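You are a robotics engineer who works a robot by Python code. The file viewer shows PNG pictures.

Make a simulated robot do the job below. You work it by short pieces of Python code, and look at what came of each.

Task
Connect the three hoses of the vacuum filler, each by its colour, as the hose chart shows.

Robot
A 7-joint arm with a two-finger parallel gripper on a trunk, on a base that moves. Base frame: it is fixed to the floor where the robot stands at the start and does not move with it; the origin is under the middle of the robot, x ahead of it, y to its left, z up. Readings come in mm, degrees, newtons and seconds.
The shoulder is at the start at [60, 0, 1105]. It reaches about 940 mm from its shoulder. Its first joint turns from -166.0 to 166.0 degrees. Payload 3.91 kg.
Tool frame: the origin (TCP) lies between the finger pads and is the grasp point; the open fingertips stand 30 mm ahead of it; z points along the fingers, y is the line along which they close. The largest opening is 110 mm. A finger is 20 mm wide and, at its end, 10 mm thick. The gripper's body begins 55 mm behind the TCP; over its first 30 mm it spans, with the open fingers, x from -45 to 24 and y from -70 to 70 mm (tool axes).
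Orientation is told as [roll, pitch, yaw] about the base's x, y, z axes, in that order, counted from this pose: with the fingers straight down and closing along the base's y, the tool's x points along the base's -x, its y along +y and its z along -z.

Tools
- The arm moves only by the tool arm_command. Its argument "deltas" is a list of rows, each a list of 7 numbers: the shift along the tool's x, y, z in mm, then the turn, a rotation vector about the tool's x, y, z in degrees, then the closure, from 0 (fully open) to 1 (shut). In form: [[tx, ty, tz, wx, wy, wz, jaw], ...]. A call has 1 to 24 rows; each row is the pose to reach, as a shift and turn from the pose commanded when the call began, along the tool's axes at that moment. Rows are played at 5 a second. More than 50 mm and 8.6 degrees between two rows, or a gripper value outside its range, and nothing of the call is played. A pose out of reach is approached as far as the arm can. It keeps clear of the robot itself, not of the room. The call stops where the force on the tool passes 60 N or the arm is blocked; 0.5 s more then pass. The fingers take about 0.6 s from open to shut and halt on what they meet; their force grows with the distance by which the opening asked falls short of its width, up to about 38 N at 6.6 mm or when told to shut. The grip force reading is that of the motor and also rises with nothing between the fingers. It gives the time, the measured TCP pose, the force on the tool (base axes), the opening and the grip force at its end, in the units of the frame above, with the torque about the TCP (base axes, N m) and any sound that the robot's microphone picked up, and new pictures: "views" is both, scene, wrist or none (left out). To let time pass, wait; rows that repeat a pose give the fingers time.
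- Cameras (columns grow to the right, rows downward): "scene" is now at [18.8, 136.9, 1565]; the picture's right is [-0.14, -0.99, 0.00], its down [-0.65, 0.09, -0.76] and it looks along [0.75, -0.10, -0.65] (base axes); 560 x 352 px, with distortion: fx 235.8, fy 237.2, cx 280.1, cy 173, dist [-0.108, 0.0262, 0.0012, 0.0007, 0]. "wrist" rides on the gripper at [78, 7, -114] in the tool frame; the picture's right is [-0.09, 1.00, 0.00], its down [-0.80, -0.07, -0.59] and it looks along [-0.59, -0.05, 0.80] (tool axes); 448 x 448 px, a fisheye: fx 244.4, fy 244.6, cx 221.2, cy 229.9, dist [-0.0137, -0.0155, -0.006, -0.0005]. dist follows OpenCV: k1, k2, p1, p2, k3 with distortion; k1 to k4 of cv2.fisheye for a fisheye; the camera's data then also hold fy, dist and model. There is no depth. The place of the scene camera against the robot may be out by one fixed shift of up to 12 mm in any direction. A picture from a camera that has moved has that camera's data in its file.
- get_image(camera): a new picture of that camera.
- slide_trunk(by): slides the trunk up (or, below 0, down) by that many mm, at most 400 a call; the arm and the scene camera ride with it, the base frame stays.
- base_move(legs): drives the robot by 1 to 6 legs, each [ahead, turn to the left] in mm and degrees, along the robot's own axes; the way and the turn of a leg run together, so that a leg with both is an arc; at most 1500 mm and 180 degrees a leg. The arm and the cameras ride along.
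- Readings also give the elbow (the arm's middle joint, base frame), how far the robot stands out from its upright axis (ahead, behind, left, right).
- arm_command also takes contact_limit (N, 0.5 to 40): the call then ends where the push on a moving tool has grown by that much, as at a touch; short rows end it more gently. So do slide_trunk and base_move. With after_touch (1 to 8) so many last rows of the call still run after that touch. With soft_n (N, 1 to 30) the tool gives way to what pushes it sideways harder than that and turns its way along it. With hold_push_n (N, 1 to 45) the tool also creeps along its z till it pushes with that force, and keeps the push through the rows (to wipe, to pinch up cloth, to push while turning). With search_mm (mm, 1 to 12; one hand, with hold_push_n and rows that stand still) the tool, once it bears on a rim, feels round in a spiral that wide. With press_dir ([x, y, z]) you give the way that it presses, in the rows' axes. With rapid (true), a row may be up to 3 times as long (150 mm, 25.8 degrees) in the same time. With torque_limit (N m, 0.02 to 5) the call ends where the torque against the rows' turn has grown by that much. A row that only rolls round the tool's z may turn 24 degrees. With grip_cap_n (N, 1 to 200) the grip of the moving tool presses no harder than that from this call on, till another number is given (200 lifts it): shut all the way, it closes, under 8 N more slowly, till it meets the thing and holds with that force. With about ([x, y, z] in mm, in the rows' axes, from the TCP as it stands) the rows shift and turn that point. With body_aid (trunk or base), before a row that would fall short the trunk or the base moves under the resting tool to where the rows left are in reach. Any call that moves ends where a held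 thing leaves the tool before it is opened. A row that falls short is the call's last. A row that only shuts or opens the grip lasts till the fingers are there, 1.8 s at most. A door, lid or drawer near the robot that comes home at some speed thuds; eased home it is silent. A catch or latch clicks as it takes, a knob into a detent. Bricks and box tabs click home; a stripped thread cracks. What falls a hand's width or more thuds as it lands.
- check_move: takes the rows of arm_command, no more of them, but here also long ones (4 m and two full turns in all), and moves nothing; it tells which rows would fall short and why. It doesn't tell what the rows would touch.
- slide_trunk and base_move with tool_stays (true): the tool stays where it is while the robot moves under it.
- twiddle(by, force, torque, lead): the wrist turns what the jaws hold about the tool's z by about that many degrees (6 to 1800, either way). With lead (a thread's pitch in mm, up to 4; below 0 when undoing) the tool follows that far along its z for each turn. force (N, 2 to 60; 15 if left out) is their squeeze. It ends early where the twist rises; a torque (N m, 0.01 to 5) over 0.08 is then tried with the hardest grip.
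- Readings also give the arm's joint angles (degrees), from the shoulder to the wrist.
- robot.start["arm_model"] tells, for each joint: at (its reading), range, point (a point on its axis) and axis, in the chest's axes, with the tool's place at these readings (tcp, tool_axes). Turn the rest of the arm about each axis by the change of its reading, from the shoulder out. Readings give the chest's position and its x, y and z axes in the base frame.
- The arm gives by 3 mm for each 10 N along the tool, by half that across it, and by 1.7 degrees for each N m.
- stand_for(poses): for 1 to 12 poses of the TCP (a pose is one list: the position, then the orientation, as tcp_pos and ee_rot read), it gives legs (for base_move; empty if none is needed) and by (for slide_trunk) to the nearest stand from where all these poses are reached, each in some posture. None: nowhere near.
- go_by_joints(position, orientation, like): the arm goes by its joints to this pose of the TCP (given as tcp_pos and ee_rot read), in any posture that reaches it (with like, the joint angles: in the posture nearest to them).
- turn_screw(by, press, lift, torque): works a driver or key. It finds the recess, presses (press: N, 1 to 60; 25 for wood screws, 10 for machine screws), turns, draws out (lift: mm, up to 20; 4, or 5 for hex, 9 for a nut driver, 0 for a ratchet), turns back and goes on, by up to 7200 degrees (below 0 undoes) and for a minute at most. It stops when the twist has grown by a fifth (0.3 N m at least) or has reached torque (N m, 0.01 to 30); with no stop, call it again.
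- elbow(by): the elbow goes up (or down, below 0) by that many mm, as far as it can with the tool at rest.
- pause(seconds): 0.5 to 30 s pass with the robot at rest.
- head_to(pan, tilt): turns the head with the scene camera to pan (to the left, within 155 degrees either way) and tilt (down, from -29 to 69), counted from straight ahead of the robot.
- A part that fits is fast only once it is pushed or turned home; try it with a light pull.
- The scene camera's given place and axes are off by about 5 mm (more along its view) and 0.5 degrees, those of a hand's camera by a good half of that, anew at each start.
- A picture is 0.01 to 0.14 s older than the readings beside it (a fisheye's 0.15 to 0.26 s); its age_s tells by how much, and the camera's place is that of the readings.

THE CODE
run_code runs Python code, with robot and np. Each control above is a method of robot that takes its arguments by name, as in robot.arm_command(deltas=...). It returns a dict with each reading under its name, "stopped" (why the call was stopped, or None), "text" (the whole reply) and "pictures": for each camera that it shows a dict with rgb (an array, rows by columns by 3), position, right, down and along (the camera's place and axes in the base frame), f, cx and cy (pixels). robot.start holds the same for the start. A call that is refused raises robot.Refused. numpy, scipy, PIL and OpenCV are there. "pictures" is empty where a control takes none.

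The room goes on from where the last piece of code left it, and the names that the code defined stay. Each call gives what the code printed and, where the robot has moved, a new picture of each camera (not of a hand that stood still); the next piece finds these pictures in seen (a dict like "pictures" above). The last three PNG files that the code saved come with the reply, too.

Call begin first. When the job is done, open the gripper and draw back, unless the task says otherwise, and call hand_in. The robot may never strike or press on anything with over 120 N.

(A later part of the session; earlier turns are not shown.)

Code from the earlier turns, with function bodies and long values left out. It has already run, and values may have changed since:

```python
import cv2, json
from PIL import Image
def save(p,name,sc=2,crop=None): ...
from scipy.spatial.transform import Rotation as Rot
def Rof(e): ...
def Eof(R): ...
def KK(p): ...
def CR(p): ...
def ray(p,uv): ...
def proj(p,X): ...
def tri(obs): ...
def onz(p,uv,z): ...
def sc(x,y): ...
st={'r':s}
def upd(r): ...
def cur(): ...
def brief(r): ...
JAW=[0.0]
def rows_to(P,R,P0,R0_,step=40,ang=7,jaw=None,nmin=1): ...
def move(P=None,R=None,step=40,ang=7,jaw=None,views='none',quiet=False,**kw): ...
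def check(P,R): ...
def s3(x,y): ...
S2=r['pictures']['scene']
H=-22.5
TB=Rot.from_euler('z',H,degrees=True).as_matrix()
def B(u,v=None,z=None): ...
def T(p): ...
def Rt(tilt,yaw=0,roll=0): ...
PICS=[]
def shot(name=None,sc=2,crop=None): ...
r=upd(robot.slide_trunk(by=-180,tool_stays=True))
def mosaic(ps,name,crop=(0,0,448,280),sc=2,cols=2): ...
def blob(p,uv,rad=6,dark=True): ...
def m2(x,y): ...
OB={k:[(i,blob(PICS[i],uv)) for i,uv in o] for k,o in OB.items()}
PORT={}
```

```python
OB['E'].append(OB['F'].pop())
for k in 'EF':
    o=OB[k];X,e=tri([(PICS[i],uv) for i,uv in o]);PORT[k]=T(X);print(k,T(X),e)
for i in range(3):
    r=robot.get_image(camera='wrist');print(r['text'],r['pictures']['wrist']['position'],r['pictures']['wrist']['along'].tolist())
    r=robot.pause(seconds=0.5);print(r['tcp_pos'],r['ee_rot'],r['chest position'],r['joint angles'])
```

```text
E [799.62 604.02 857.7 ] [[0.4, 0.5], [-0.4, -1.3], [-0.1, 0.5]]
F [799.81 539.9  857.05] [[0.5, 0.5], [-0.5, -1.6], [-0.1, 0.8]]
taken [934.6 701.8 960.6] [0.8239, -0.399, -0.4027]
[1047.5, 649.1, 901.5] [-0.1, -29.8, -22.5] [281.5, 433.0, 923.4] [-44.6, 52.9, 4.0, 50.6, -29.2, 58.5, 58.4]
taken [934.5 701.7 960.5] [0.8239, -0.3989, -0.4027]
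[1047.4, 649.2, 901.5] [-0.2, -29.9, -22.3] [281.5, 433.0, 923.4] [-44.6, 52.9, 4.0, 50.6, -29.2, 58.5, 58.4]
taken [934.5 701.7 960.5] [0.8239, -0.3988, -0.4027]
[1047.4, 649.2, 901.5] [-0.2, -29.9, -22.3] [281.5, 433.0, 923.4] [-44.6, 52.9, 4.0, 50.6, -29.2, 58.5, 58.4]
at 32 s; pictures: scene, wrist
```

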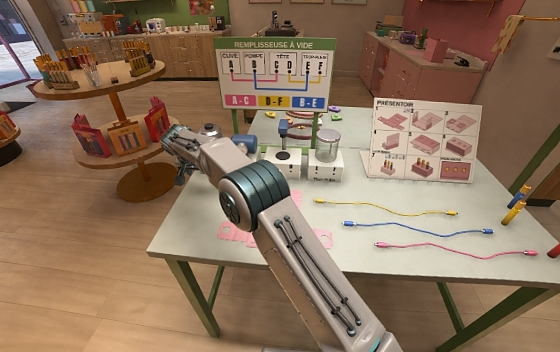

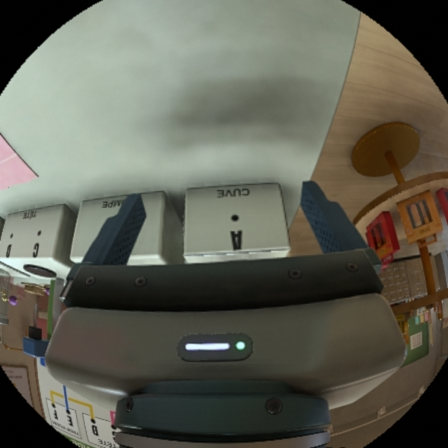

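```python
r=upd(robot.pause(seconds=0.5));p=robot.get_image(camera='wrist')['pictures']['wrist']
P_,R_=cur();print(R_.T@(p['position']-P_),(R_.T@CR(p)).tolist())
def shot(name=None,sc=2,crop=None,wait=1.0):
    upd(robot.pause(seconds=wait))
    p=robot.get_image(camera='wrist')['pictures']['wrist']
    p['tcp'],p['R']=cur();p['width']=st['r']['width']
    PICS.append(p)
    if name: save(p,name,sc,crop)
    print('pic',len(PICS)-1,'tcp',T(p['tcp']),'rot',np.array(st['r']['ee_rot'])-[0,0,H],'F',T(st['r']['wrist_force']),'w',p['width'])
    return p
move(B(620,900,1000),Rt(20),quiet=True)
move(B(520,510,1060),Rt(10))
r=upd(robot.base_move(legs=[[0,70],[140,0],[0,-70.4]]));brief(r);print(r['robot x, y, heading'],T(r['chest position']))
```

```text
[  78.44    5.43 -113.19] [[-0.08801560384448646, -0.8016098338152751, -0.5913424811402366], [0.9961178347856043, -0.06980049633624007, -0.05349295244034938], [0.0015692998216286199, -0.5937261195550197, 0.8047591590271735]]
{'stopped': None, 'time': 36.7, 'tcp_pos': [675.7, 268.6, 1060.5], 'ee_rot': [0.1, -10.2, -22.6], 'wrist_force': [0.7, 0.8, -0.4], 'wrist_torque': [0.02, -0.03, 0.0], 'width': 110.0, 'grasp_force': 0.1, 'joint angles': [-9.5, -8.6, -9.0, 111.6, -1.6, 66.8, 1.7], 'elbow': [314.4, 409.7, 1305.4]}
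  >> ["joints allow a turn about the tool's z of: [170.0, -180.0]"]
{'stopped': None, 'time': 44.0, 'tcp_pos': [766.2, 358.2, 1061.3], 'ee_rot': [-0.2, -10.0, -24.6], 'wrist_force': [-0.2, 0.4, -0.6], 'wrist_torque': [0.0, 0.05, -0.04], 'width': 110.0, 'grasp_force': 0.0, 'joint angles': [-9.5, -8.6, -8.8, 111.6, -1.9, 66.9, 1.9], 'elbow': [411.2, 509.4, 1306.3]}
[376.2, 537.8, -23.9] [144.79 638.73 924.8 ]
at 44 s; pictures: scene, wrist
```

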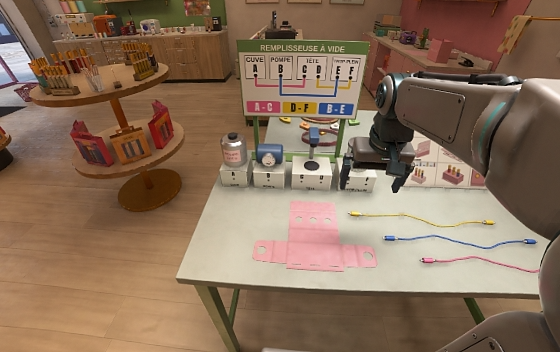

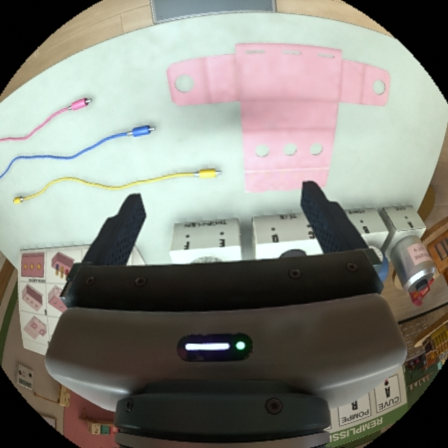

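```python
N0=len(PICS)
views=[(600,720,1000,15,0),(650,560,960,20,35),(730,640,905,25,35),(745,572,890,25,0),(745,732,890,25,0),(700,800,930,20,-35),(745,882,890,25,0),(745,1000,890,25,0),(700,950,940,20,-40),(650,800,960,10,40),(620,720,950,5,-70),(600,720,1000,15,0)]
for (u,v,z,t,y) in views:
    r=move(B(u,v,z),Rt(t,y),quiet=True);shot()
    if r['stopped']: break
mosaic(PICS[N0:],'a.png',sc=1.25,cols=3)
```

```text
pic 5 tcp [598.95 720.02 998.2 ] rot [  0.  -15.    0.2] F [ 0.46  0.19 -0.4 ] w 110.0
pic 6 tcp [650.02 562.25 962.1 ] rot [ -0.2 -20.   35.1] F [-1.55  0.33 -0.1 ] w 110.0
pic 7 tcp [731.39 638.6  904.7 ] rot [  0.4 -25.   34.8] F [ 0.37  0.15 -0.2 ] w 110.0
pic 8 tcp [745.1  572.84 892.2 ] rot [  0.  -25.1  -0.1] F [-0.36  0.61  0.4 ] w 110.0
pic 9 tcp [743.05 731.43 888.9 ] rot [  0.  -25.1  -0.1] F [ 0.05 -1.17 -0.2 ] w 110.0
pic 10 tcp [701.42 801.64 929.3 ] rot [ -0.1 -20.3 -35. ] F [ 0.36 -0.61 -0.8 ] w 110.0
pic 11 tcp [745.08 880.45 889.7 ] rot [  0.  -24.9  -0.1] F [-0.21  0.24  1.1 ] w 110.0
pic 12 tcp [ 742.   1000.51  888.6 ] rot [  0.1 -24.9   0.3] F [ 0.35 -0.07 -0.5 ] w 110.0
pic 13 tcp [702.17 948.51 941.  ] rot [  0.2 -19.9 -40.1] F [-0.56  0.31  0.4 ] w 110.0
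pic 14 tcp [650.99 801.1  962.8 ] rot [-0.3 -9.9 39.9] F [-0.84  0.19  1.3 ] w 110.0
pic 15 tcp [618.7  718.35 947.8 ] rot [ -0.3  -4.9 -70. ] F [-0.12 -0.48 -1.3 ] w 110.0
pic 16 tcp [599.11 722.25 999.9 ] rot [  0.2 -15.   -0.1] F [-0.55 -0.23  0.  ] w 110.0
at 79 s; pictures: scene, wrist, a.png
```

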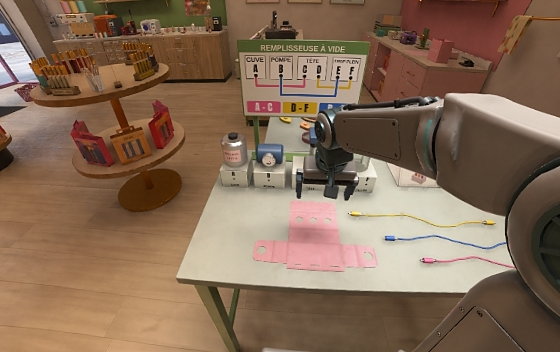

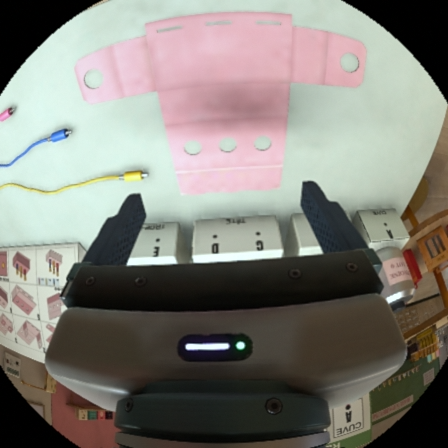

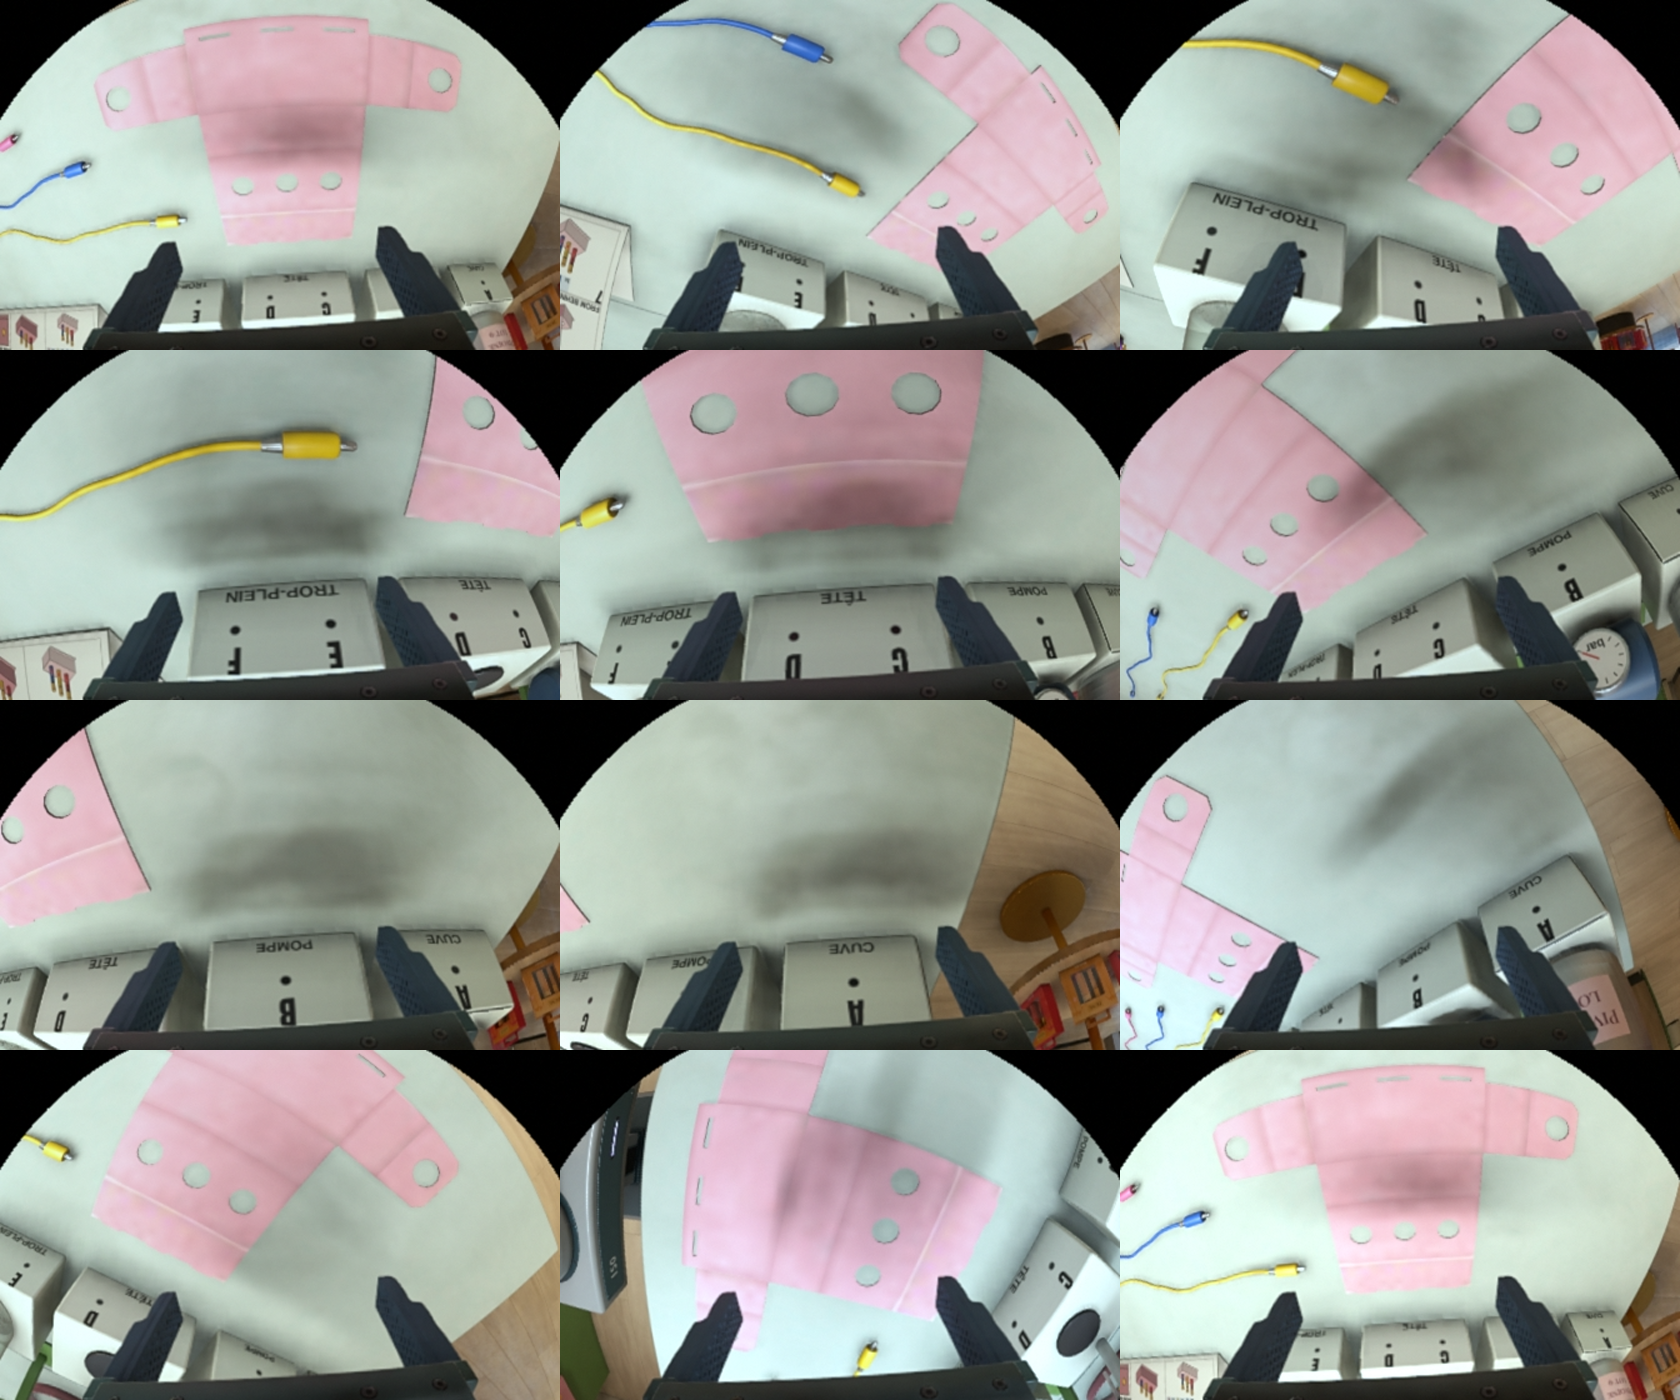

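```python
from scipy.optimize import least_squares
from scipy import ndimage as ndi
def m125(x,y): return (5+int(y//350)*3+int(x//560),((x%560+.5)/1.25-.5,(y%350+.5)/1.25-.5))
man={'A':[(486,280),(455,969),(852,983),(1536,909),(1607,1331)],
'B':[(1044,624),(1561,567),(285,980),(1413,973)],
'C':[(326,299),(1479,299),(521,617),(895,629),(1435,631),(587,998),(1054,1266),(1444,1349)],
'D':[(270,301),(872,307),(1419,285),(456,616),(794,636),(1377,653),(65,996),(100,1303),(1026,1320),(1389,1352)],
'E':[(197,303),(799,282),(331,623),(675,645),(23,1266),(1315,1354)],
'F':[(1211,230),(235,629),(620,654)],
'h1':[(242,186),(938,200),(1523,118),(479,412),(713,413),(1254,556),(149,1151),(868,1276),(1360,1234)],
'h2':[(287,182),(966,218),(1563,155),(811,394),(1284,524),(196,1175),(885,1230),(1404,1230)],
'h3':[(330,181),(1591,184),(916,393),(1322,487),(59,801),(1241,940),(241,1201),(904,1182),(1448,1228)],
'h4':[(119,98),(942,41),(1236,1148)],
'h5':[(440,80),(1090,215),(1175,807),(426,1173),(1556,1127)]}
def holec(p,uv):
    im=p['rgb'].astype(float);g=ndi.gaussian_filter(im[...,0]-im[...,1],0.6)
    x,y=int(round(uv[0])),int(round(uv[1]));y0=max(0,y-28);x0=max(0,x-28)
    w=g[y0:y+29,x0:x+29];thr=(np.percentile(w,75)+g[y,x])/2
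    lab,_=ndi.label(w<thr);m=lab==lab[y-y0,x-x0]
    yy,xx=np.nonzero(m);pts=np.c_[xx+x0,yy+y0]
    if len(pts)>1600: return None
    Q=onz(p,pts,820.);d=ray(p,pts);wt=1/np.abs(d[:,2])**3
    return proj(p,(Q*wt[:,None]).sum(0)/wt.sum())
OB2=[]
for k,l in man.items():
    for q in l:
        i,uv=m125(*q);c=holec(PICS[i],uv) if k[0]=='h' else blob(PICS[i],uv,5)
        if c is not None and np.linalg.norm(c-uv)<2.5: OB2.append((k,i,c))
        else: print('drop',k,i,uv,c)
names=list(man)
X0={k:tri([(PICS[i],c) for kk,i,c in OB2 if kk==k])[0] for k in names}
def corr(p,x):
    q=dict(p);C=CR(p);q['position']=p['position']+C@x[:3];C2=C@Rot.from_rotvec(x[3:6],degrees=True).as_matrix()
    q['right'],q['down'],q['along']=C2.T;return q
def res(x):
    o=[]
    for k,i,c in OB2:
        j=names.index(k);o+=list(proj(corr(PICS[i],x),x[6+3*j:9+3*j])-c)
    return np.r_[o,x[:3]/10,x[3:6]/1.5]
x0=np.r_[np.zeros(6),np.concatenate([X0[k] for k in names])]
print('rms0',res(x0).std())
so=least_squares(res,x0,loss='soft_l1',f_scale=.5);print('rms',res(so.x).std(),so.x[:6])
for j,k in enumerate(names): print(k,T(X0[k]),T(so.x[6+3*j:9+3*j]))
rr=res(so.x)[:-6].reshape(-1,2)
for i in range(5,17):
    m=[o[1]==i for o in OB2];p=PICS[i];print(i,rr[m].mean(0),rr[m].std(0),p['R'].T@(p['position']-p['tcp']))
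```

```text
drop A 5 (388.7, 223.9) [385.92 225.6 ]
drop A 16 (389.5, 224.7) [384.99 223.89]
drop B 9 (387.1, 219.1) [383.65 216.24]
drop B 13 (234.3, 218.3) [235.94 221.94]
drop C 5 (260.7, 239.1) [260.51 244.99]
drop C 8 (416.7, 213.5) [412.29 210.51]
drop C 10 (251.9, 224.7) [252.45 220.15]
drop C 12 (21.5, 238.3) [ 23.69 239.83]
drop C 16 (259.1, 239.1) [259.44 243.97]
drop D 5 (215.9, 240.7) [215.64 237.52]
drop D 6 (249.5, 245.5) [248.53 242.08]
drop D 15 (372.7, 215.9) [365.58 208.3 ]
drop D 16 (215.1, 241.5) [214.77 247.15]
drop E 14 (18.3, 172.7) [ 20.99 171.83]
drop F 9 (47.9, 243.1) [ 46.69 238.74]
rms0 0.8507741025075404
rms 0.49813532714541836 [-0.11 -2.74 -1.94 -0.25  0.21 -0.27]
A [ 801.35 1006.74  857.39] [ 799.95 1008.4   855.66]
B [798.17 881.1  859.36] [793.24 882.6  860.29]
C [797.09 764.94 859.08] [797.9  767.39 856.46]
D [799.06 698.53 857.69] [797.91 699.23 856.68]
E [800.85 603.79 857.77] [799.62 604.94 855.88]
F [781.43 545.21 869.37] [790.24 542.96 861.74]
h1 [659.41 684.48 819.42] [658.08 684.69 817.51]
h2 [659.63 729.24 819.97] [658.27 729.71 817.82]
h3 [660.39 774.11 819.46] [658.87 774.51 817.94]
h4 [537.94 584.49 819.34] [536.6  583.45 817.1 ]
h5 [543.09 878.86 819.14] [540.39 878.78 817.02]
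5 [-0.24  0.04] [0.17 0.11] [  78.31    7.5  -112.6 ]
6 [0.07 0.13] [0.23 0.23] [  79.19    5.58 -112.59]
7 [-0.25 -0.12] [0.19 0.17] [  79.      6.83 -112.71]
8 [ 0.36 -0.29] [0.29 0.28] [  77.77    5.49 -112.07]
9 [-0.08  0.45] [0.12 0.19] [  78.58    6.58 -110.91]
10 [-0.25 -0.13] [0.12 0.21] [  77.67    6.09 -111.37]
11 [ 0.22 -0.48] [0.2  0.36] [  78.38    5.7  -112.57]
12 [0.36 0.29] [0. 0.] [  78.66    5.68 -112.9 ]
13 [-0.31  0.21] [0.13 0.24] [  78.65    7.76 -112.99]
14 [ 0.14 -0.03] [0.26 0.13] [  78.7     6.82 -110.41]
15 [ 0.16 -0.01] [0.25 0.13] [  79.8     6.93 -112.47]
16 [ 0.46 -0.63] [0.41 1.56] [  78.09    5.92 -113.77]
at 79 s; pictures: none, as the robot has not moved
```

```python
def spot(p,uv,rad=4):
    g=p['rgb'].astype(float).mean(2);xi,yi=int(round(uv[0])),int(round(uv[1]))
    yy,xx=np.mgrid[yi-rad:yi+rad+1,xi-rad:xi+rad+1];w=g[yi-rad:yi+rad+1,xi-rad:xi+rad+1]
    m=np.hypot(xx-uv[0],yy-uv[1])<=rad+.3
    def f(x):
        rr=np.hypot((xx-x[0])/x[2],(yy-x[1])/x[3])
        return ((x[4]+x[6]*(xx-xi)+x[7]*(yy-yi))*(1-x[5]/(1+np.exp(np.clip((rr-1)*(x[2]+x[3])/2/0.55,-50,50))))-w)[m]
    so=least_squares(f,[uv[0],uv[1],rad/2,rad/2,np.percentile(w,80),.7,0,0],bounds=([uv[0]-3,uv[1]-3,.5,.5,0,0,-9,-9],[uv[0]+3,uv[1]+3,9,9,300,1.2,9,9]),loss='soft_l1',f_scale=5)
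    return so.x[:2],so.x[2:4],f(so.x).std()
OB2=[]
for k,l in man.items():
    for q in l:
        i,uv=m125(*q)
        if k[0]=='h': c=holec(PICS[i],uv)
        else:
            dist=np.linalg.norm(B(PORT[k])-PICS[i]['position']);rad=int(np.clip(round(1250/dist),3,7))
            c,sz,e=spot(PICS[i],uv,rad)
            if dist<200: print(k,i,round(dist),sz*dist/244.5,round(e,1))
        if c is not None and np.linalg.norm(c-uv)<1.5: OB2.append((k,i,c))
        else: print('drop',k,i,uv,c)
X0={k:tri([(PICS[i],c) for kk,i,c in OB2 if kk==k])[0] for k in names}
x0=np.r_[np.zeros(6),np.concatenate([X0[k] for k in names])]
print('rms0',res(x0).std())
so=least_squares(res,x0,loss='soft_l1',f_scale=.5);print('rms',res(so.x).std(),so.x[:6],np.sqrt(np.diag(np.linalg.inv(so.jac.T@so.jac)))[:6]*.3)
for j,k in enumerate(names): print(k,T(X0[k]),T(so.x[6+3*j:9+3*j]))
rr=res(so.x)[:-6].reshape(-1,2)
for i in range(5,17):
    m=[o[1]==i for o in OB2];p=PICS[i];print(i,sum(m),rr[m].mean(0),rr[m].std(0))
print(np.mean([p['R'].T@(p['position']-p['tcp']) for p in PICS[5:]],0),np.mean([p['R'].T@(corr(p,so.x)['position']-p['tcp']) for p in PICS[5:]],0))
```

```text
drop A 5 (388.7, 223.9) [385.7  226.39]
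drop A 16 (389.5, 224.7) [386.5  224.54]
drop B 9 (387.1, 219.1) [384.14 216.77]
drop B 13 (234.3, 218.3) [236.41 221.3 ]
drop C 5 (260.7, 239.1) [260.49 240.99]
drop C 8 (416.7, 213.5) [413.7  211.46]
drop C 10 (251.9, 224.7) [251.91 221.7 ]
drop C 12 (21.5, 238.3) [ 24.5  241.05]
drop C 15 (395.1, 172.7) [392.85 172.24]
drop C 16 (259.1, 239.1) [258.85 241.78]
drop D 5 (215.9, 240.7) [215.6 237.7]
drop D 6 (249.5, 245.5) [248.9  242.67]
drop D 8 (364.7, 212.7) [362.51 213.04]
drop D 15 (372.7, 215.9) [375.49 214.29]
drop D 16 (215.1, 241.5) [215.47 244.24]
drop E 14 (18.3, 172.7) [ 21.   171.87]
drop E 16 (155.9, 243.1) [157.02 240.1 ]
drop F 9 (47.9, 243.1) [ 46.22 240.1 ]
rms0 0.7528699986780191
rms 0.30853552134706125 [-0.   -2.94 -1.71 -0.24  0.19 -0.28] [0.24 0.75 0.41 0.07 0.04 0.05]
A [ 801.33 1006.72  857.45] [ 799.99 1008.4   855.43]
B [798.17 881.1  859.36] [793.37 882.64 859.98]
C [799.18 766.25 858.25] [797.7  767.32 856.28]
D [797.98 699.1  858.14] [797.54 699.42 856.62]
E [799.56 604.13 857.01] [798.42 604.84 856.02]
F [781.68 545.16 869.23] [790.24 543.07 861.54]
h1 [659.41 684.48 819.42] [658.13 684.76 817.25]
h2 [659.63 729.24 819.97] [658.33 729.76 817.56]
h3 [660.39 774.11 819.46] [658.92 774.55 817.68]
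h4 [537.94 584.49 819.34] [536.65 583.51 816.86]
h5 [543.09 878.86 819.14] [540.45 878.77 816.74]
5 6 [-0.27  0.  ] [0.13 0.1 ]
6 5 [0.12 0.08] [0.21 0.17]
7 6 [-0.18 -0.15] [0.25 0.19]
8 3 [ 0.28 -0.4 ] [0.29 0.36]
9 6 [-0.05  0.45] [0.13 0.14]
10 5 [-0.25 -0.2 ] [0.12 0.18]
11 4 [ 0.16 -0.52] [0.13 0.37]
12 1 [0.32 0.29] [0. 0.]
13 3 [-0.3   0.19] [0.13 0.23]
14 5 [0.14 0.  ] [0.23 0.1 ]
15 3 [ 0.31 -0.03] [0.17 0.15]
16 5 [0.34 0.08] [0.33 0.19]
[  78.57    6.41 -112.28] [  81.93    6.7  -111.91]
at 79 s; pictures: none, as the robot has not moved
```

```python
tiles=[];L=[]
for k in 'ABCDEF':
    for q in man[k]:
        i,uv=m125(*q);p=PICS[i];pr=proj(p,B(PORT[k]))
        xi,yi=np.round(pr).astype(int);im=np.pad(p['rgb'],((20,20),(20,20),(0,0)))[yi+8:yi+33,xi+8:xi+33]
        t=cv2.resize(im,None,fx=8,fy=8,interpolation=cv2.INTER_NEAREST)
        for pt,col in((pr,(255,0,0)),(uv,(0,255,0))):
            cv2.circle(t,(int((pt[0]-xi+12.5)*8),int((pt[1]-yi+12.5)*8)),3,col,-1)
        cv2.putText(t,f'{k}{i}',(4,20),0,.7,(255,255,0),2);tiles.append(t)
while len(tiles)%8: tiles.append(np.zeros_like(tiles[0]))
Image.fromarray(np.vstack([np.hstack(tiles[i:i+8]) for i in range(0,len(tiles),8)])).save('a.png')
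```

```text
at 79 s; pictures: a.png
```

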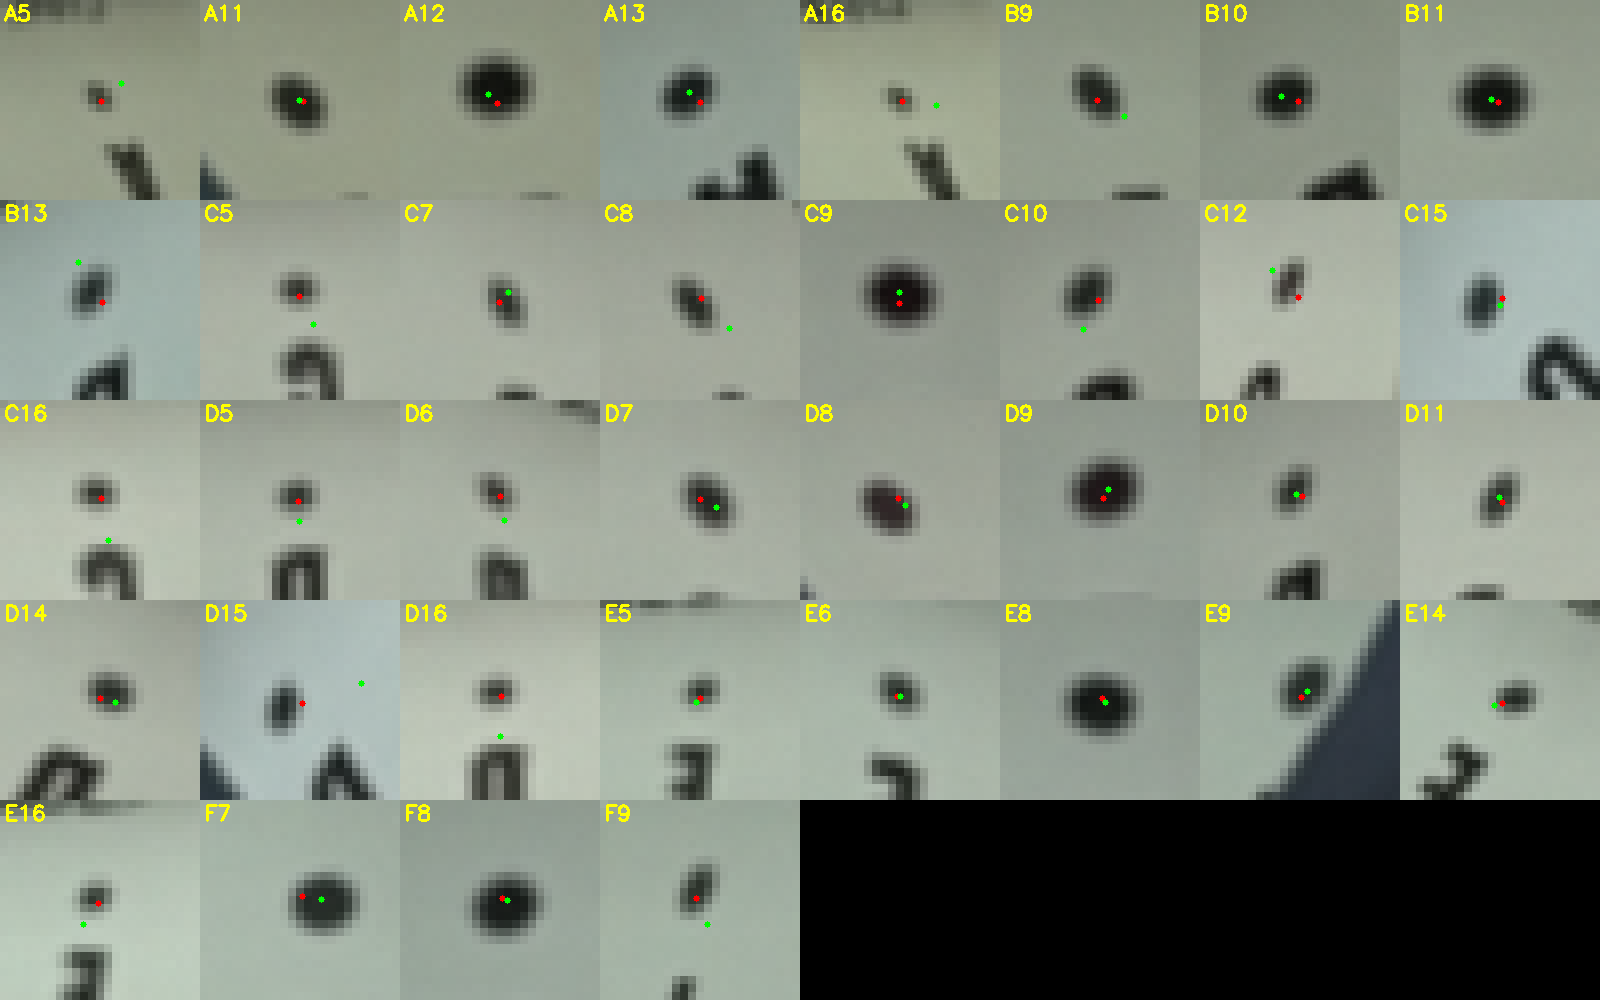

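```python
def portspot(p,X):
    pr=proj(p,X);dist=np.linalg.norm(X-p['position'])
    g=ndi.gaussian_filter(p['rgb'].astype(float).mean(2),1.5);xi,yi=np.round(pr).astype(int)
    w=g[yi-3:yi+4,xi-3:xi+4];j=np.unravel_index(w.argmin(),w.shape)
    return spot(p,(xi-3+j[1],yi-3+j[0]),int(np.clip(round(1350/dist),4,8)))
OB2=[o for o in OB2 if o[0][0]=='h']
for k in 'ABCDEF':
    for i in [m125(*q)[0] for q in man[k]]+[o[0] for o in OB[k]]:
        c,sz,e=portspot(PICS[i],B(PORT[k]));OB2.append((k,i,c))
        dist=np.linalg.norm(B(PORT[k])-PICS[i]['position'])
        if dist<210: print(k,i,round(dist),sz*dist/244.5,round(e,1))
X0={k:tri([(PICS[i],c) for kk,i,c in OB2 if kk==k])[0] for k in names}
x0=np.r_[np.zeros(6),np.concatenate([X0[k] for k in names])]
print('rms0',res(x0).std())
so=least_squares(res,x0,loss='soft_l1',f_scale=.5);print('rms',res(so.x).std(),so.x[:6],np.sqrt(np.diag(np.linalg.inv(so.jac.T@so.jac)))[:6]*.3)
for j,k in enumerate(names): print(k,T(X0[k]),T(so.x[6+3*j:9+3*j]))
rr=res(so.x)[:-6].reshape(-1,2)
for i in range(17):
    m=[o[1]==i for o in OB2];p=PICS[i];print(i,sum(m),rr[m].mean(0),rr[m].std(0))
print(np.mean([p['R'].T@(p['position']-p['tcp']) for p in PICS[5:]],0),np.mean([p['R'].T@(corr(p,so.x)['position']-p['tcp']) for p in PICS[5:]],0))
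```

```text
A 12 205 [3.33 2.85] 2.5
B 11 202 [3.3  2.82] 2.6
C 9 203 [3.28 2.8 ] 3.0
D 9 204 [3.21 2.86] 4.5
E 8 203 [3.3  2.78] 2.9
F 7 209 [3.31 2.86] 2.9
F 8 205 [3.17 2.82] 4.7
rms0 0.7842239300007519
rms 0.38286126285537797 [-0.02 -2.46 -2.14 -0.25  0.2  -0.28] [0.19 0.55 0.32 0.05 0.03 0.03]
A [ 801.52 1006.77  857.9 ] [ 799.06 1008.3   857.06]
B [800.17 881.43 858.13] [798.11 882.97 857.17]
C [799.3  765.51 857.92] [797.87 767.31 857.12]
D [799.12 698.08 857.69] [797.93 699.3  857.25]
E [799.46 604.21 857.11] [798.21 604.93 856.96]
F [799.12 540.75 857.43] [797.85 541.21 857.05]
h1 [659.41 684.48 819.42] [658.09 684.72 817.88]
h2 [659.63 729.24 819.97] [658.28 729.74 818.2 ]
h3 [660.39 774.11 819.46] [658.88 774.53 818.33]
h4 [537.94 584.49 819.34] [536.62 583.48 817.51]
h5 [543.09 878.86 819.14] [540.45 878.8  817.39]
0 4 [0.43 0.33] [0.24 0.13]
1 4 [-0.29 -0.86] [0.18 0.16]
2 5 [-0.25  0.16] [0.11 0.25]
3 4 [ 0.13 -0.56] [0.14 0.15]
4 3 [-0.03 -0.38] [0.02 0.31]
5 9 [-0.26  0.01] [0.12 0.11]
6 6 [0.22 0.14] [0.27 0.18]
7 6 [-0.32 -0.04] [0.25 0.15]
8 5 [ 0.45 -0.34] [0.28 0.2 ]
9 8 [-0.06  0.68] [0.09 0.15]
10 6 [-0.19 -0.04] [0.16 0.26]
11 4 [ 0.49 -0.51] [0.15 0.18]
12 2 [0.63 0.73] [0.37 0.13]
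13 4 [-0.46  0.3 ] [0.24 0.26]
14 6 [-0.01 -0.02] [0.35 0.15]
15 5 [ 0.13 -0.03] [0.21 0.16]
16 9 [ 0.24 -0.02] [0.31 0.18]
[  78.57    6.41 -112.28] [  81.81    6.67 -112.54]
at 79 s; pictures: none, as the robot has not moved
```

```python
CAL=so.x[:6].copy();PORT={k:T(so.x[6+3*j:9+3*j]) for j,k in enumerate(names)}
Mc=Rot.from_matrix([p['R'].T@CR(p) for p in PICS[5:]]).mean().as_matrix();c0=np.array([78.57,6.41,-112.28])
def C_(p): return corr(p,CAL)
def tcpc(p):
    R=CR(p)@Mc.T;R=Rot.from_matrix(R).as_matrix();return p['position']-R@c0,R
ZT=817.6
def ortho(p,cu,cv,z,half=50,res=0.125,grid=10,cal=True):
    q=C_(p) if cal else p;n=int(2*half/res)
    vv,uu=np.meshgrid(cv+half-(np.arange(n)+.5)*res,cu+half-(np.arange(n)+.5)*res)
    uv=proj(q,B(np.c_[uu.ravel(),vv.ravel(),np.full(n*n,z)])).astype(np.float32).reshape(n,n,2)
    im=cv2.remap(p['rgb'],uv[...,0],uv[...,1],cv2.INTER_CUBIC)
    if grid:
        for g in np.arange(np.ceil((cu-half)/grid)*grid,cu+half,grid):
            y=int((cu+half-g)/res);cv2.line(im,(0,y),(12,y),(0,0,0),1);cv2.putText(im,str(int(g)),(14,y+4),0,.4,(0,0,0),1)
            for h in np.arange(np.ceil((cv-half)/grid)*grid,cv+half,grid): cv2.circle(im,(int((cv+half-h)/res),y),1,(0,0,0),-1)
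        for h in np.arange(np.ceil((cv-half)/grid)*grid,cv+half,grid):
            x=int((cv+half-h)/res);cv2.putText(im,str(int(h)),(x-12,12),0,.4,(0,0,0),1)
    return im
check(B(536,415,900),Rt(25,90))
move(B(560,450,960),Rt(20,45),quiet=True);p1=shot()
move(B(536,440,890),Rt(20,90));p2=shot()
Image.fromarray(np.hstack([ortho(p,536,415,825) for p in (p1,p2)])).save('a.png')
```

```text
every row is in reach
pic 17 tcp [561.31 448.98 959.1 ] rot [  0.1 -20.1  45. ] F [-0.33 -0.25 -0.4 ] w 110.0
{'stopped': None, 'time': 83.7, 'tcp_pos': [665.1, 201.1, 891.0], 'ee_rot': [-0.3, -19.8, 67.6], 'wrist_force': [0.1, 0.1, 0.4], 'wrist_torque': [0.01, 0.02, 0.0], 'width': 110.0, 'grasp_force': 0.0, 'joint angles': [-82.3, -57.8, -86.7, 115.5, -39.5, 74.8, -80.1], 'elbow': [297.6, 219.9, 1130.7]}
  >> ["joints allow a turn about the tool's z of: [300.0, -110.0]"]
pic 18 tcp [537.65 440.26 891.1 ] rot [ -0.2 -19.9  90. ] F [-0.08  0.18  0.2 ] w 110.0
at 85 s; pictures: scene, wrist, a.png
```

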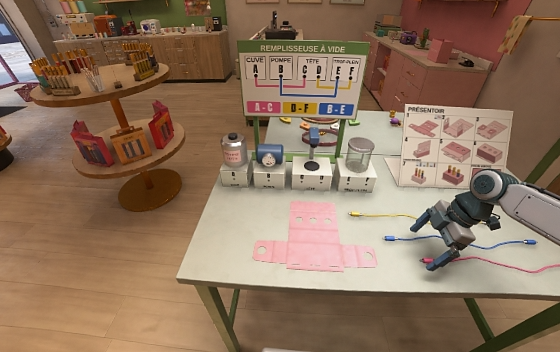

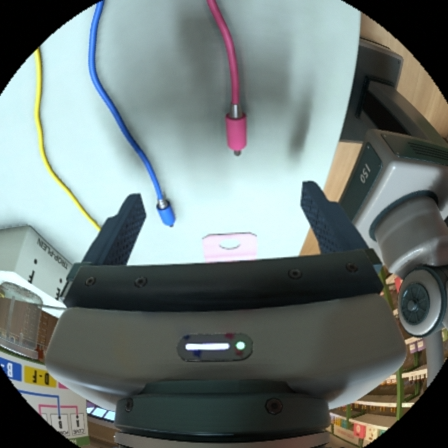

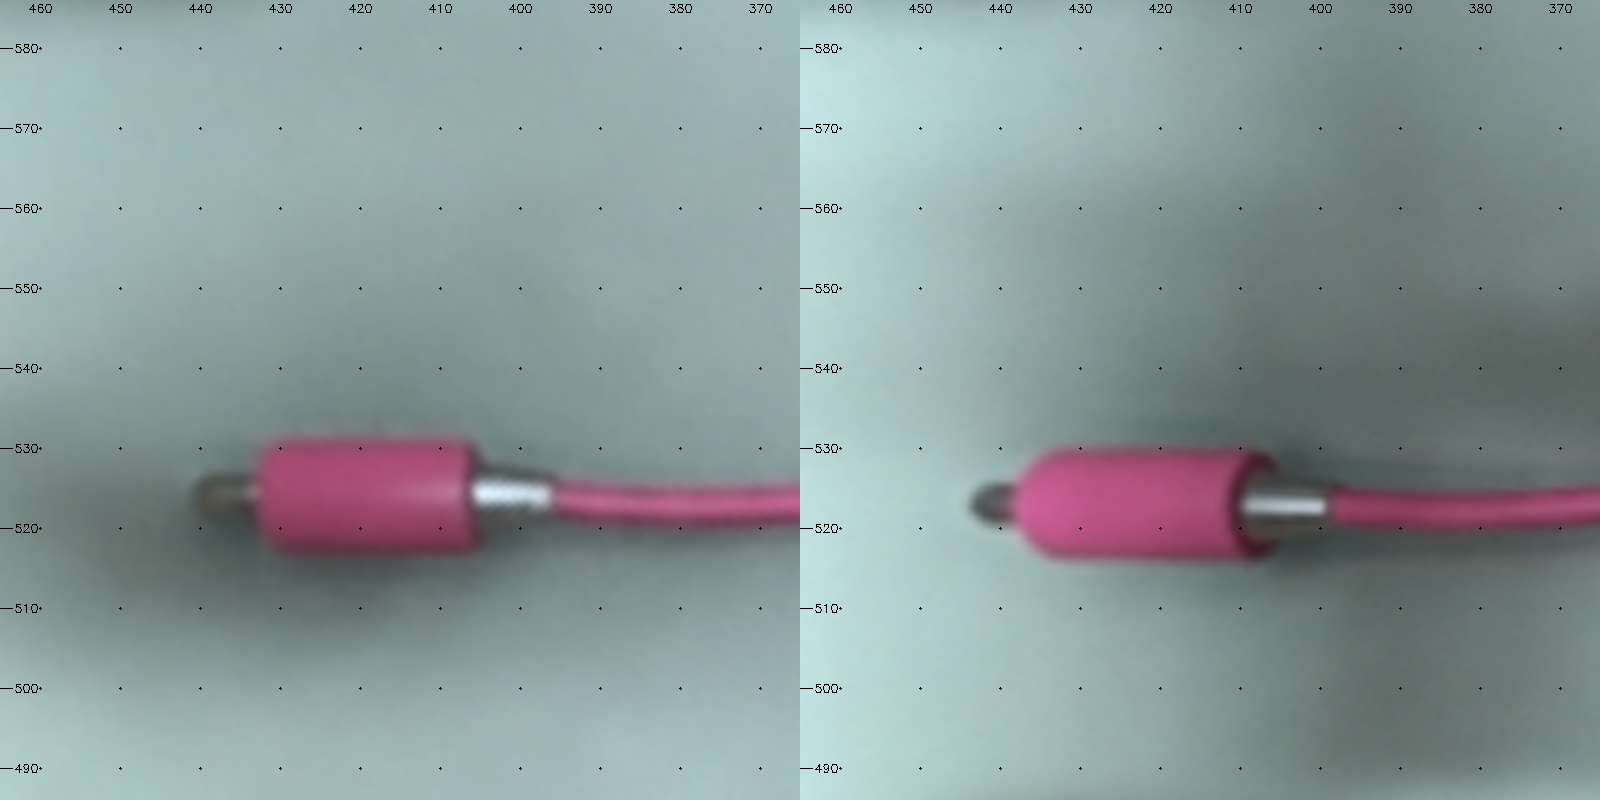

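```python
i,uv=m125(1602,661);print('gauge',[T(x) if j==0 else x for j,x in enumerate(tri([(C_(PICS[0]),s3(1264,706)),(C_(PICS[i]),uv)]))])
TILT=25
def jw(w): return 1-w/110.
def precise(P,R,tol=0.6,n=3,**kw):
    r=move(P,R,quiet=True,**kw)
    for _ in range(n):
        if r['stopped']: return r
        upd(robot.pause(seconds=0.6));p=robot.get_image(camera='wrist')['pictures']['wrist'];Pc,Rc=tcpc(p)
        d=Rc.T@(P-Pc);w=Rot.from_matrix(Rc.T@R).as_rotvec(degrees=True)
        if np.linalg.norm(d)<tol and np.linalg.norm(w)<.4: break
        r=upd(robot.arm_command(deltas=[[*map(float,d),*map(float,w),JAW[0]]]*2,views='none'))
    return r
def rel(dT,n=None,step=10,jaw=None,hold=0,**kw):
    if jaw is not None: JAW[0]=jaw
    _,Rc=cur();d=Rc.T@B(dT);n=n or max(1,int(np.ceil(np.linalg.norm(d)/step)))
    rows=[[*map(float,d*i/n),0,0,0,JAW[0]] for i in range(1,n+1)];rows+=[rows[-1]]*hold
    return upd(robot.arm_command(deltas=rows,views='none',**kw))
def dirv(yaw): return np.array([np.cos(np.radians(yaw)),np.sin(np.radians(yaw)),0])
cen=np.array([523.3,420,0]);yaw=89.3
G=cen-12.5*dirv(yaw);G[2]=ZT+31.4
precise(B(G+[0,0,18]),Rt(TILT,yaw),jaw=jw(32));p=shot('b.png',3,(120,60,350,270))
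print(T(tcpc(p)[0]))
Image.fromarray(ortho(p,523,420,ZT+7)).save('a.png')
```

```text
gauge [array([819.03, 884.92, 929.67]), [[0.0, -0.4], [0.2, 0.7]]]
pic 19 tcp [523.01 408.44 866.5 ] rot [ -0.3 -24.9  89.3] F [-0.25 -0.43  0.  ] w 31.7
[522.07 407.47 866.51]
at 90 s; pictures: scene, wrist, b.png, a.png
```

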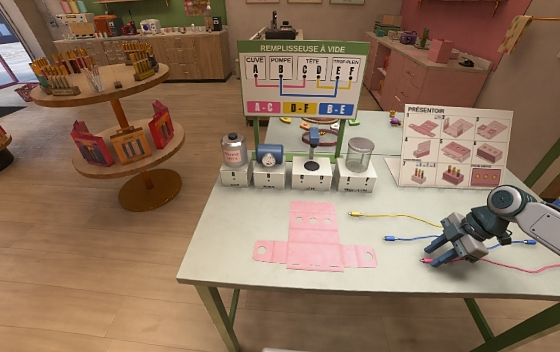

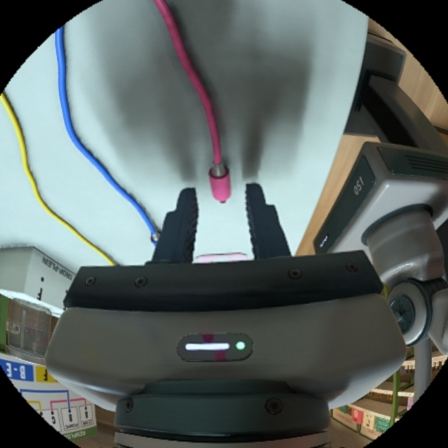

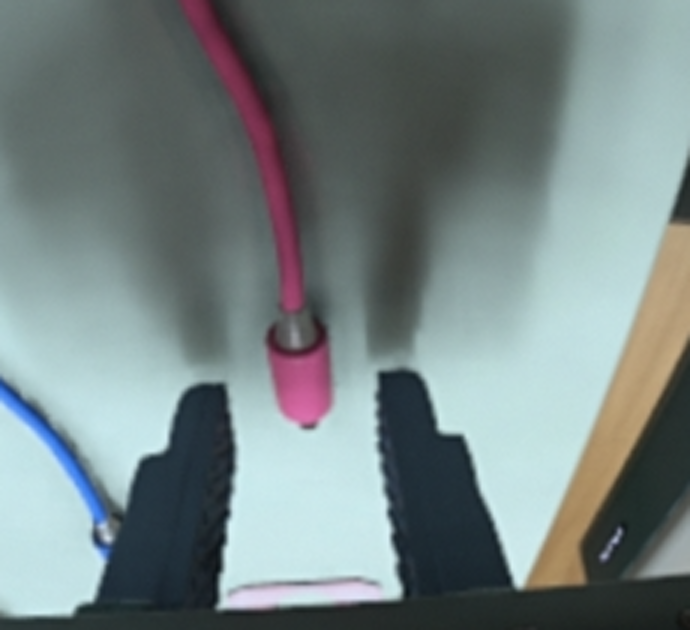

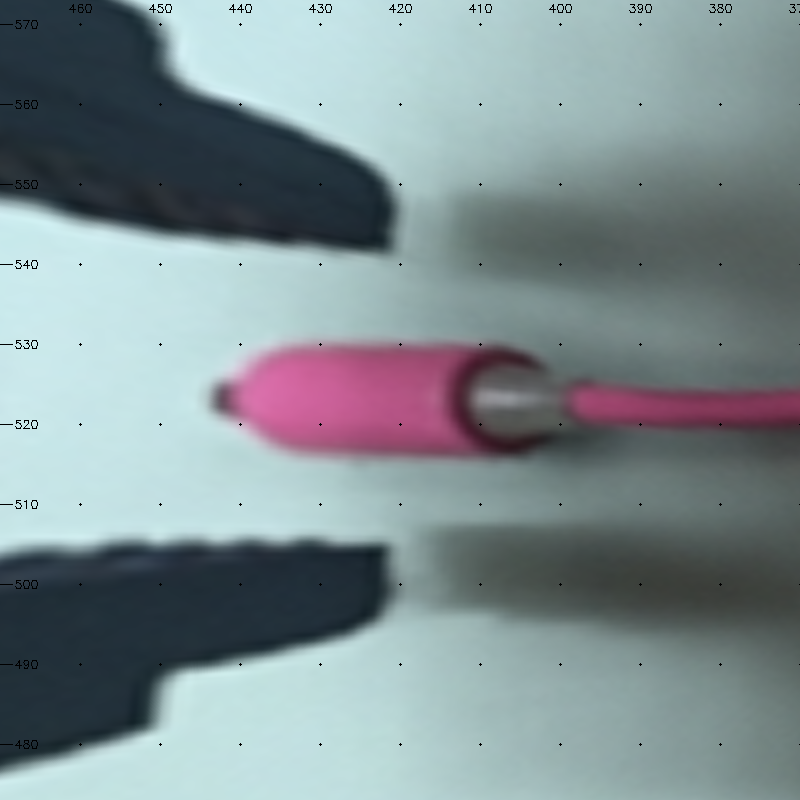

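```python
TILT=20
cen=np.array([523.2,419.8,0]);yaw=89.7
G=cen-10.5*dirv(yaw);G[2]=ZT+31.6
precise(B(G+[0,0,7]),Rt(TILT,yaw));p=shot();print(T(tcpc(p)[0]))
r=rel([0,0,-12],n=24,contact_limit=3);brief(r)
p=shot('b.png',4,(160,130,290,260));print(T(tcpc(p)[0]))
```

```text
pic 20 tcp [523.48 409.39 855.9 ] rot [  0.1 -20.2  89.8] F [ 0.91  0.16 -0.5 ] w 31.7
[521.98 407.64 855.37]
{'stopped': "stopped in row 12: the force on the tool changed by as much as was asked; the commanded pose now lies on the row's line, as far along as the tool got", 'time': 97.9, 'tcp_pos': [641.6, 179.8, 851.3], 'ee_rot': [0.1, -20.2, 67.3], 'wrist_force': [-0.1, -0.2, 0.0], 'wrist_torque': [0.0, 0.02, -0.01], 'width': 31.7, 'grasp_force': 0.0, 'joint angles': [-80.6, -61.3, -91.3, 115.9, -43.5, 73.5, -83.4], 'elbow': [281.5, 212.3, 1106.3]}
  >> ["joints allow a turn about the tool's z of: [300.0, -100.0]", "stopped in row 12: the force on the tool changed by as much as was asked; the commanded pose now lies on the row's line, as far along as the tool got"]
pic 21 tcp [523.95 411.64 851.3 ] rot [  0.1 -20.2  89.8] F [0.07 0.35 0.7 ] w 31.7
[522.86 410.34 852.35]
at 99 s; pictures: scene, wrist, b.png
```

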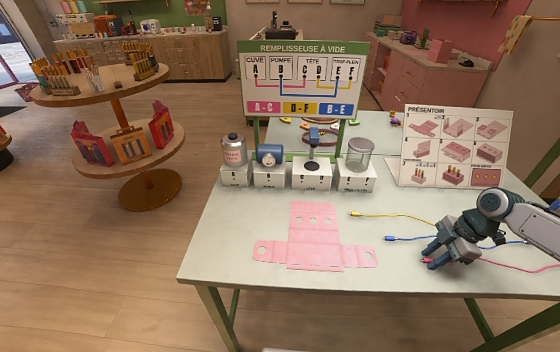

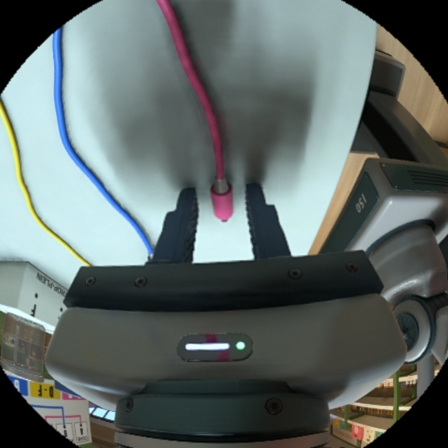

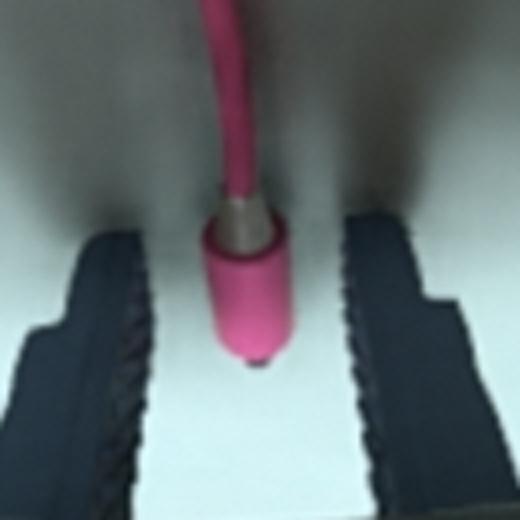

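```python
def Fm(t=0.8):
    r=upd(robot.pause(seconds=t));return T(r['wrist_force'])
tot=0
for i in range(8):
    rel([0,0,-0.5]);tot-=.5;f=Fm();p=robot.get_image(camera='wrist')['pictures']['wrist']
    print(tot,f,T(cur()[0]),T(tcpc(p)[0]))
    if f[2]>3: break
```

```text
-0.5 [0.92 0.92 0.6 ] [523.95 411.64 851.3 ] [522.86 410.34 852.35]
-1.0 [ 0.06 -0.41  3.3 ] [523.95 411.64 851.3 ] [522.95 410.31 852.39]
at 101 s; pictures: scene, wrist
```

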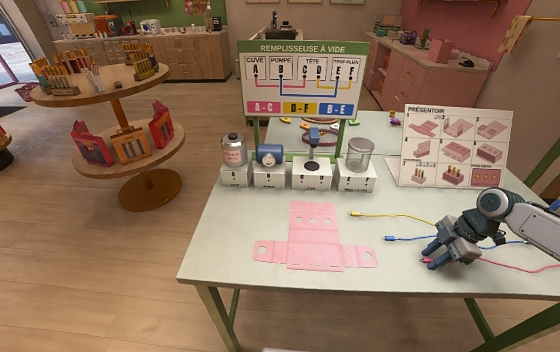

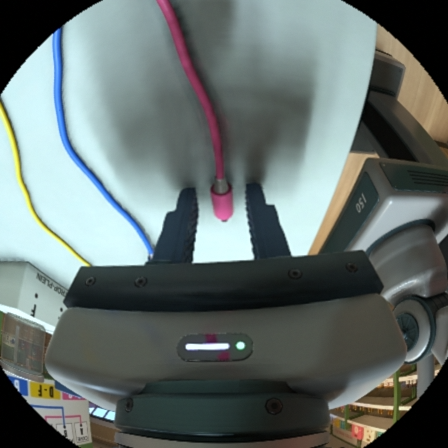

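```python
rel([0,0,1.8]);print(Fm())
p=shot()
def toolcam(p,cal=True):
    q=dict(p);q['position']=c0.copy();q['right'],q['down'],q['along']=Mc.T
    return corr(q,CAL) if cal else q
def plugpts(x,L=26,rad=7,n=48):
    # x: centre(3) in tool frame, tilt, yaw (deg)
    t,y=np.radians(x[3:5]);a=np.array([-np.cos(t)*np.cos(y),np.sin(y),np.sin(t)*np.cos(y)])
    e1=np.cross(a,[0,1,0]);e1/=np.linalg.norm(e1);e2=np.cross(a,e1)
    ph=np.linspace(0,2*np.pi,n,endpoint=False);ring=np.outer(np.cos(ph),e1)+np.outer(np.sin(ph),e2)
    c=np.array(x[:3]);return c,a,ring
def overlay(p,x,name=None,crop=(180,150,270,240),sc=9,extra=None):
    q=toolcam(p);im=cv2.resize(np.ascontiguousarray(p['rgb'][crop[1]:crop[3],crop[0]:crop[2]]),None,fx=sc,fy=sc,interpolation=cv2.INTER_CUBIC)
    def dr(P,col,cl=True):
        uv=(proj(q,P)-crop[:2]+.5)*sc-.5;cv2.polylines(im,[np.round(uv*16).astype(np.int32).reshape(-1,1,2)],cl,col,1,cv2.LINE_AA,4)
    if x is not None:
        c,a,ring=plugpts(x)
        dr(c+13*a+7*ring,(0,255,0));dr(c-13*a+7*ring,(0,255,0));dr(c+21*a+2.6*ring,(255,255,0));dr(c-23*a+2.5*ring,(255,255,0))
    w=p['width']/2
    for sg in (-1,1): dr(np.array([[10,sg*w,0],[10,sg*w,30],[-10,sg*w,30],[-10,sg*w,0]]),(255,0,0),False)
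    if extra is not None:
        for e in extra: dr(e,(0,255,255))
    if name: Image.fromarray(im).save(name)
    return im
def az2tool(a,z,t=None):
    t=np.radians(TILT if t is None else t);return np.array([-a*np.cos(t)-z*np.sin(t),0,a*np.sin(t)-z*np.cos(t)])
x=np.r_[az2tool(9.3,-25.6),20,0];print(x)
overlay(p,x,'a.png');
```

```text
[ 0.97 -0.25  0.3 ]
pic 22 tcp [524.63 409.76 852.6 ] rot [  0.1 -20.2  89.8] F [-0.04  0.09  0.  ] w 31.7
[ 0.02  0.   27.24 20.    0.  ]
at 103 s; pictures: scene, wrist, a.png
```

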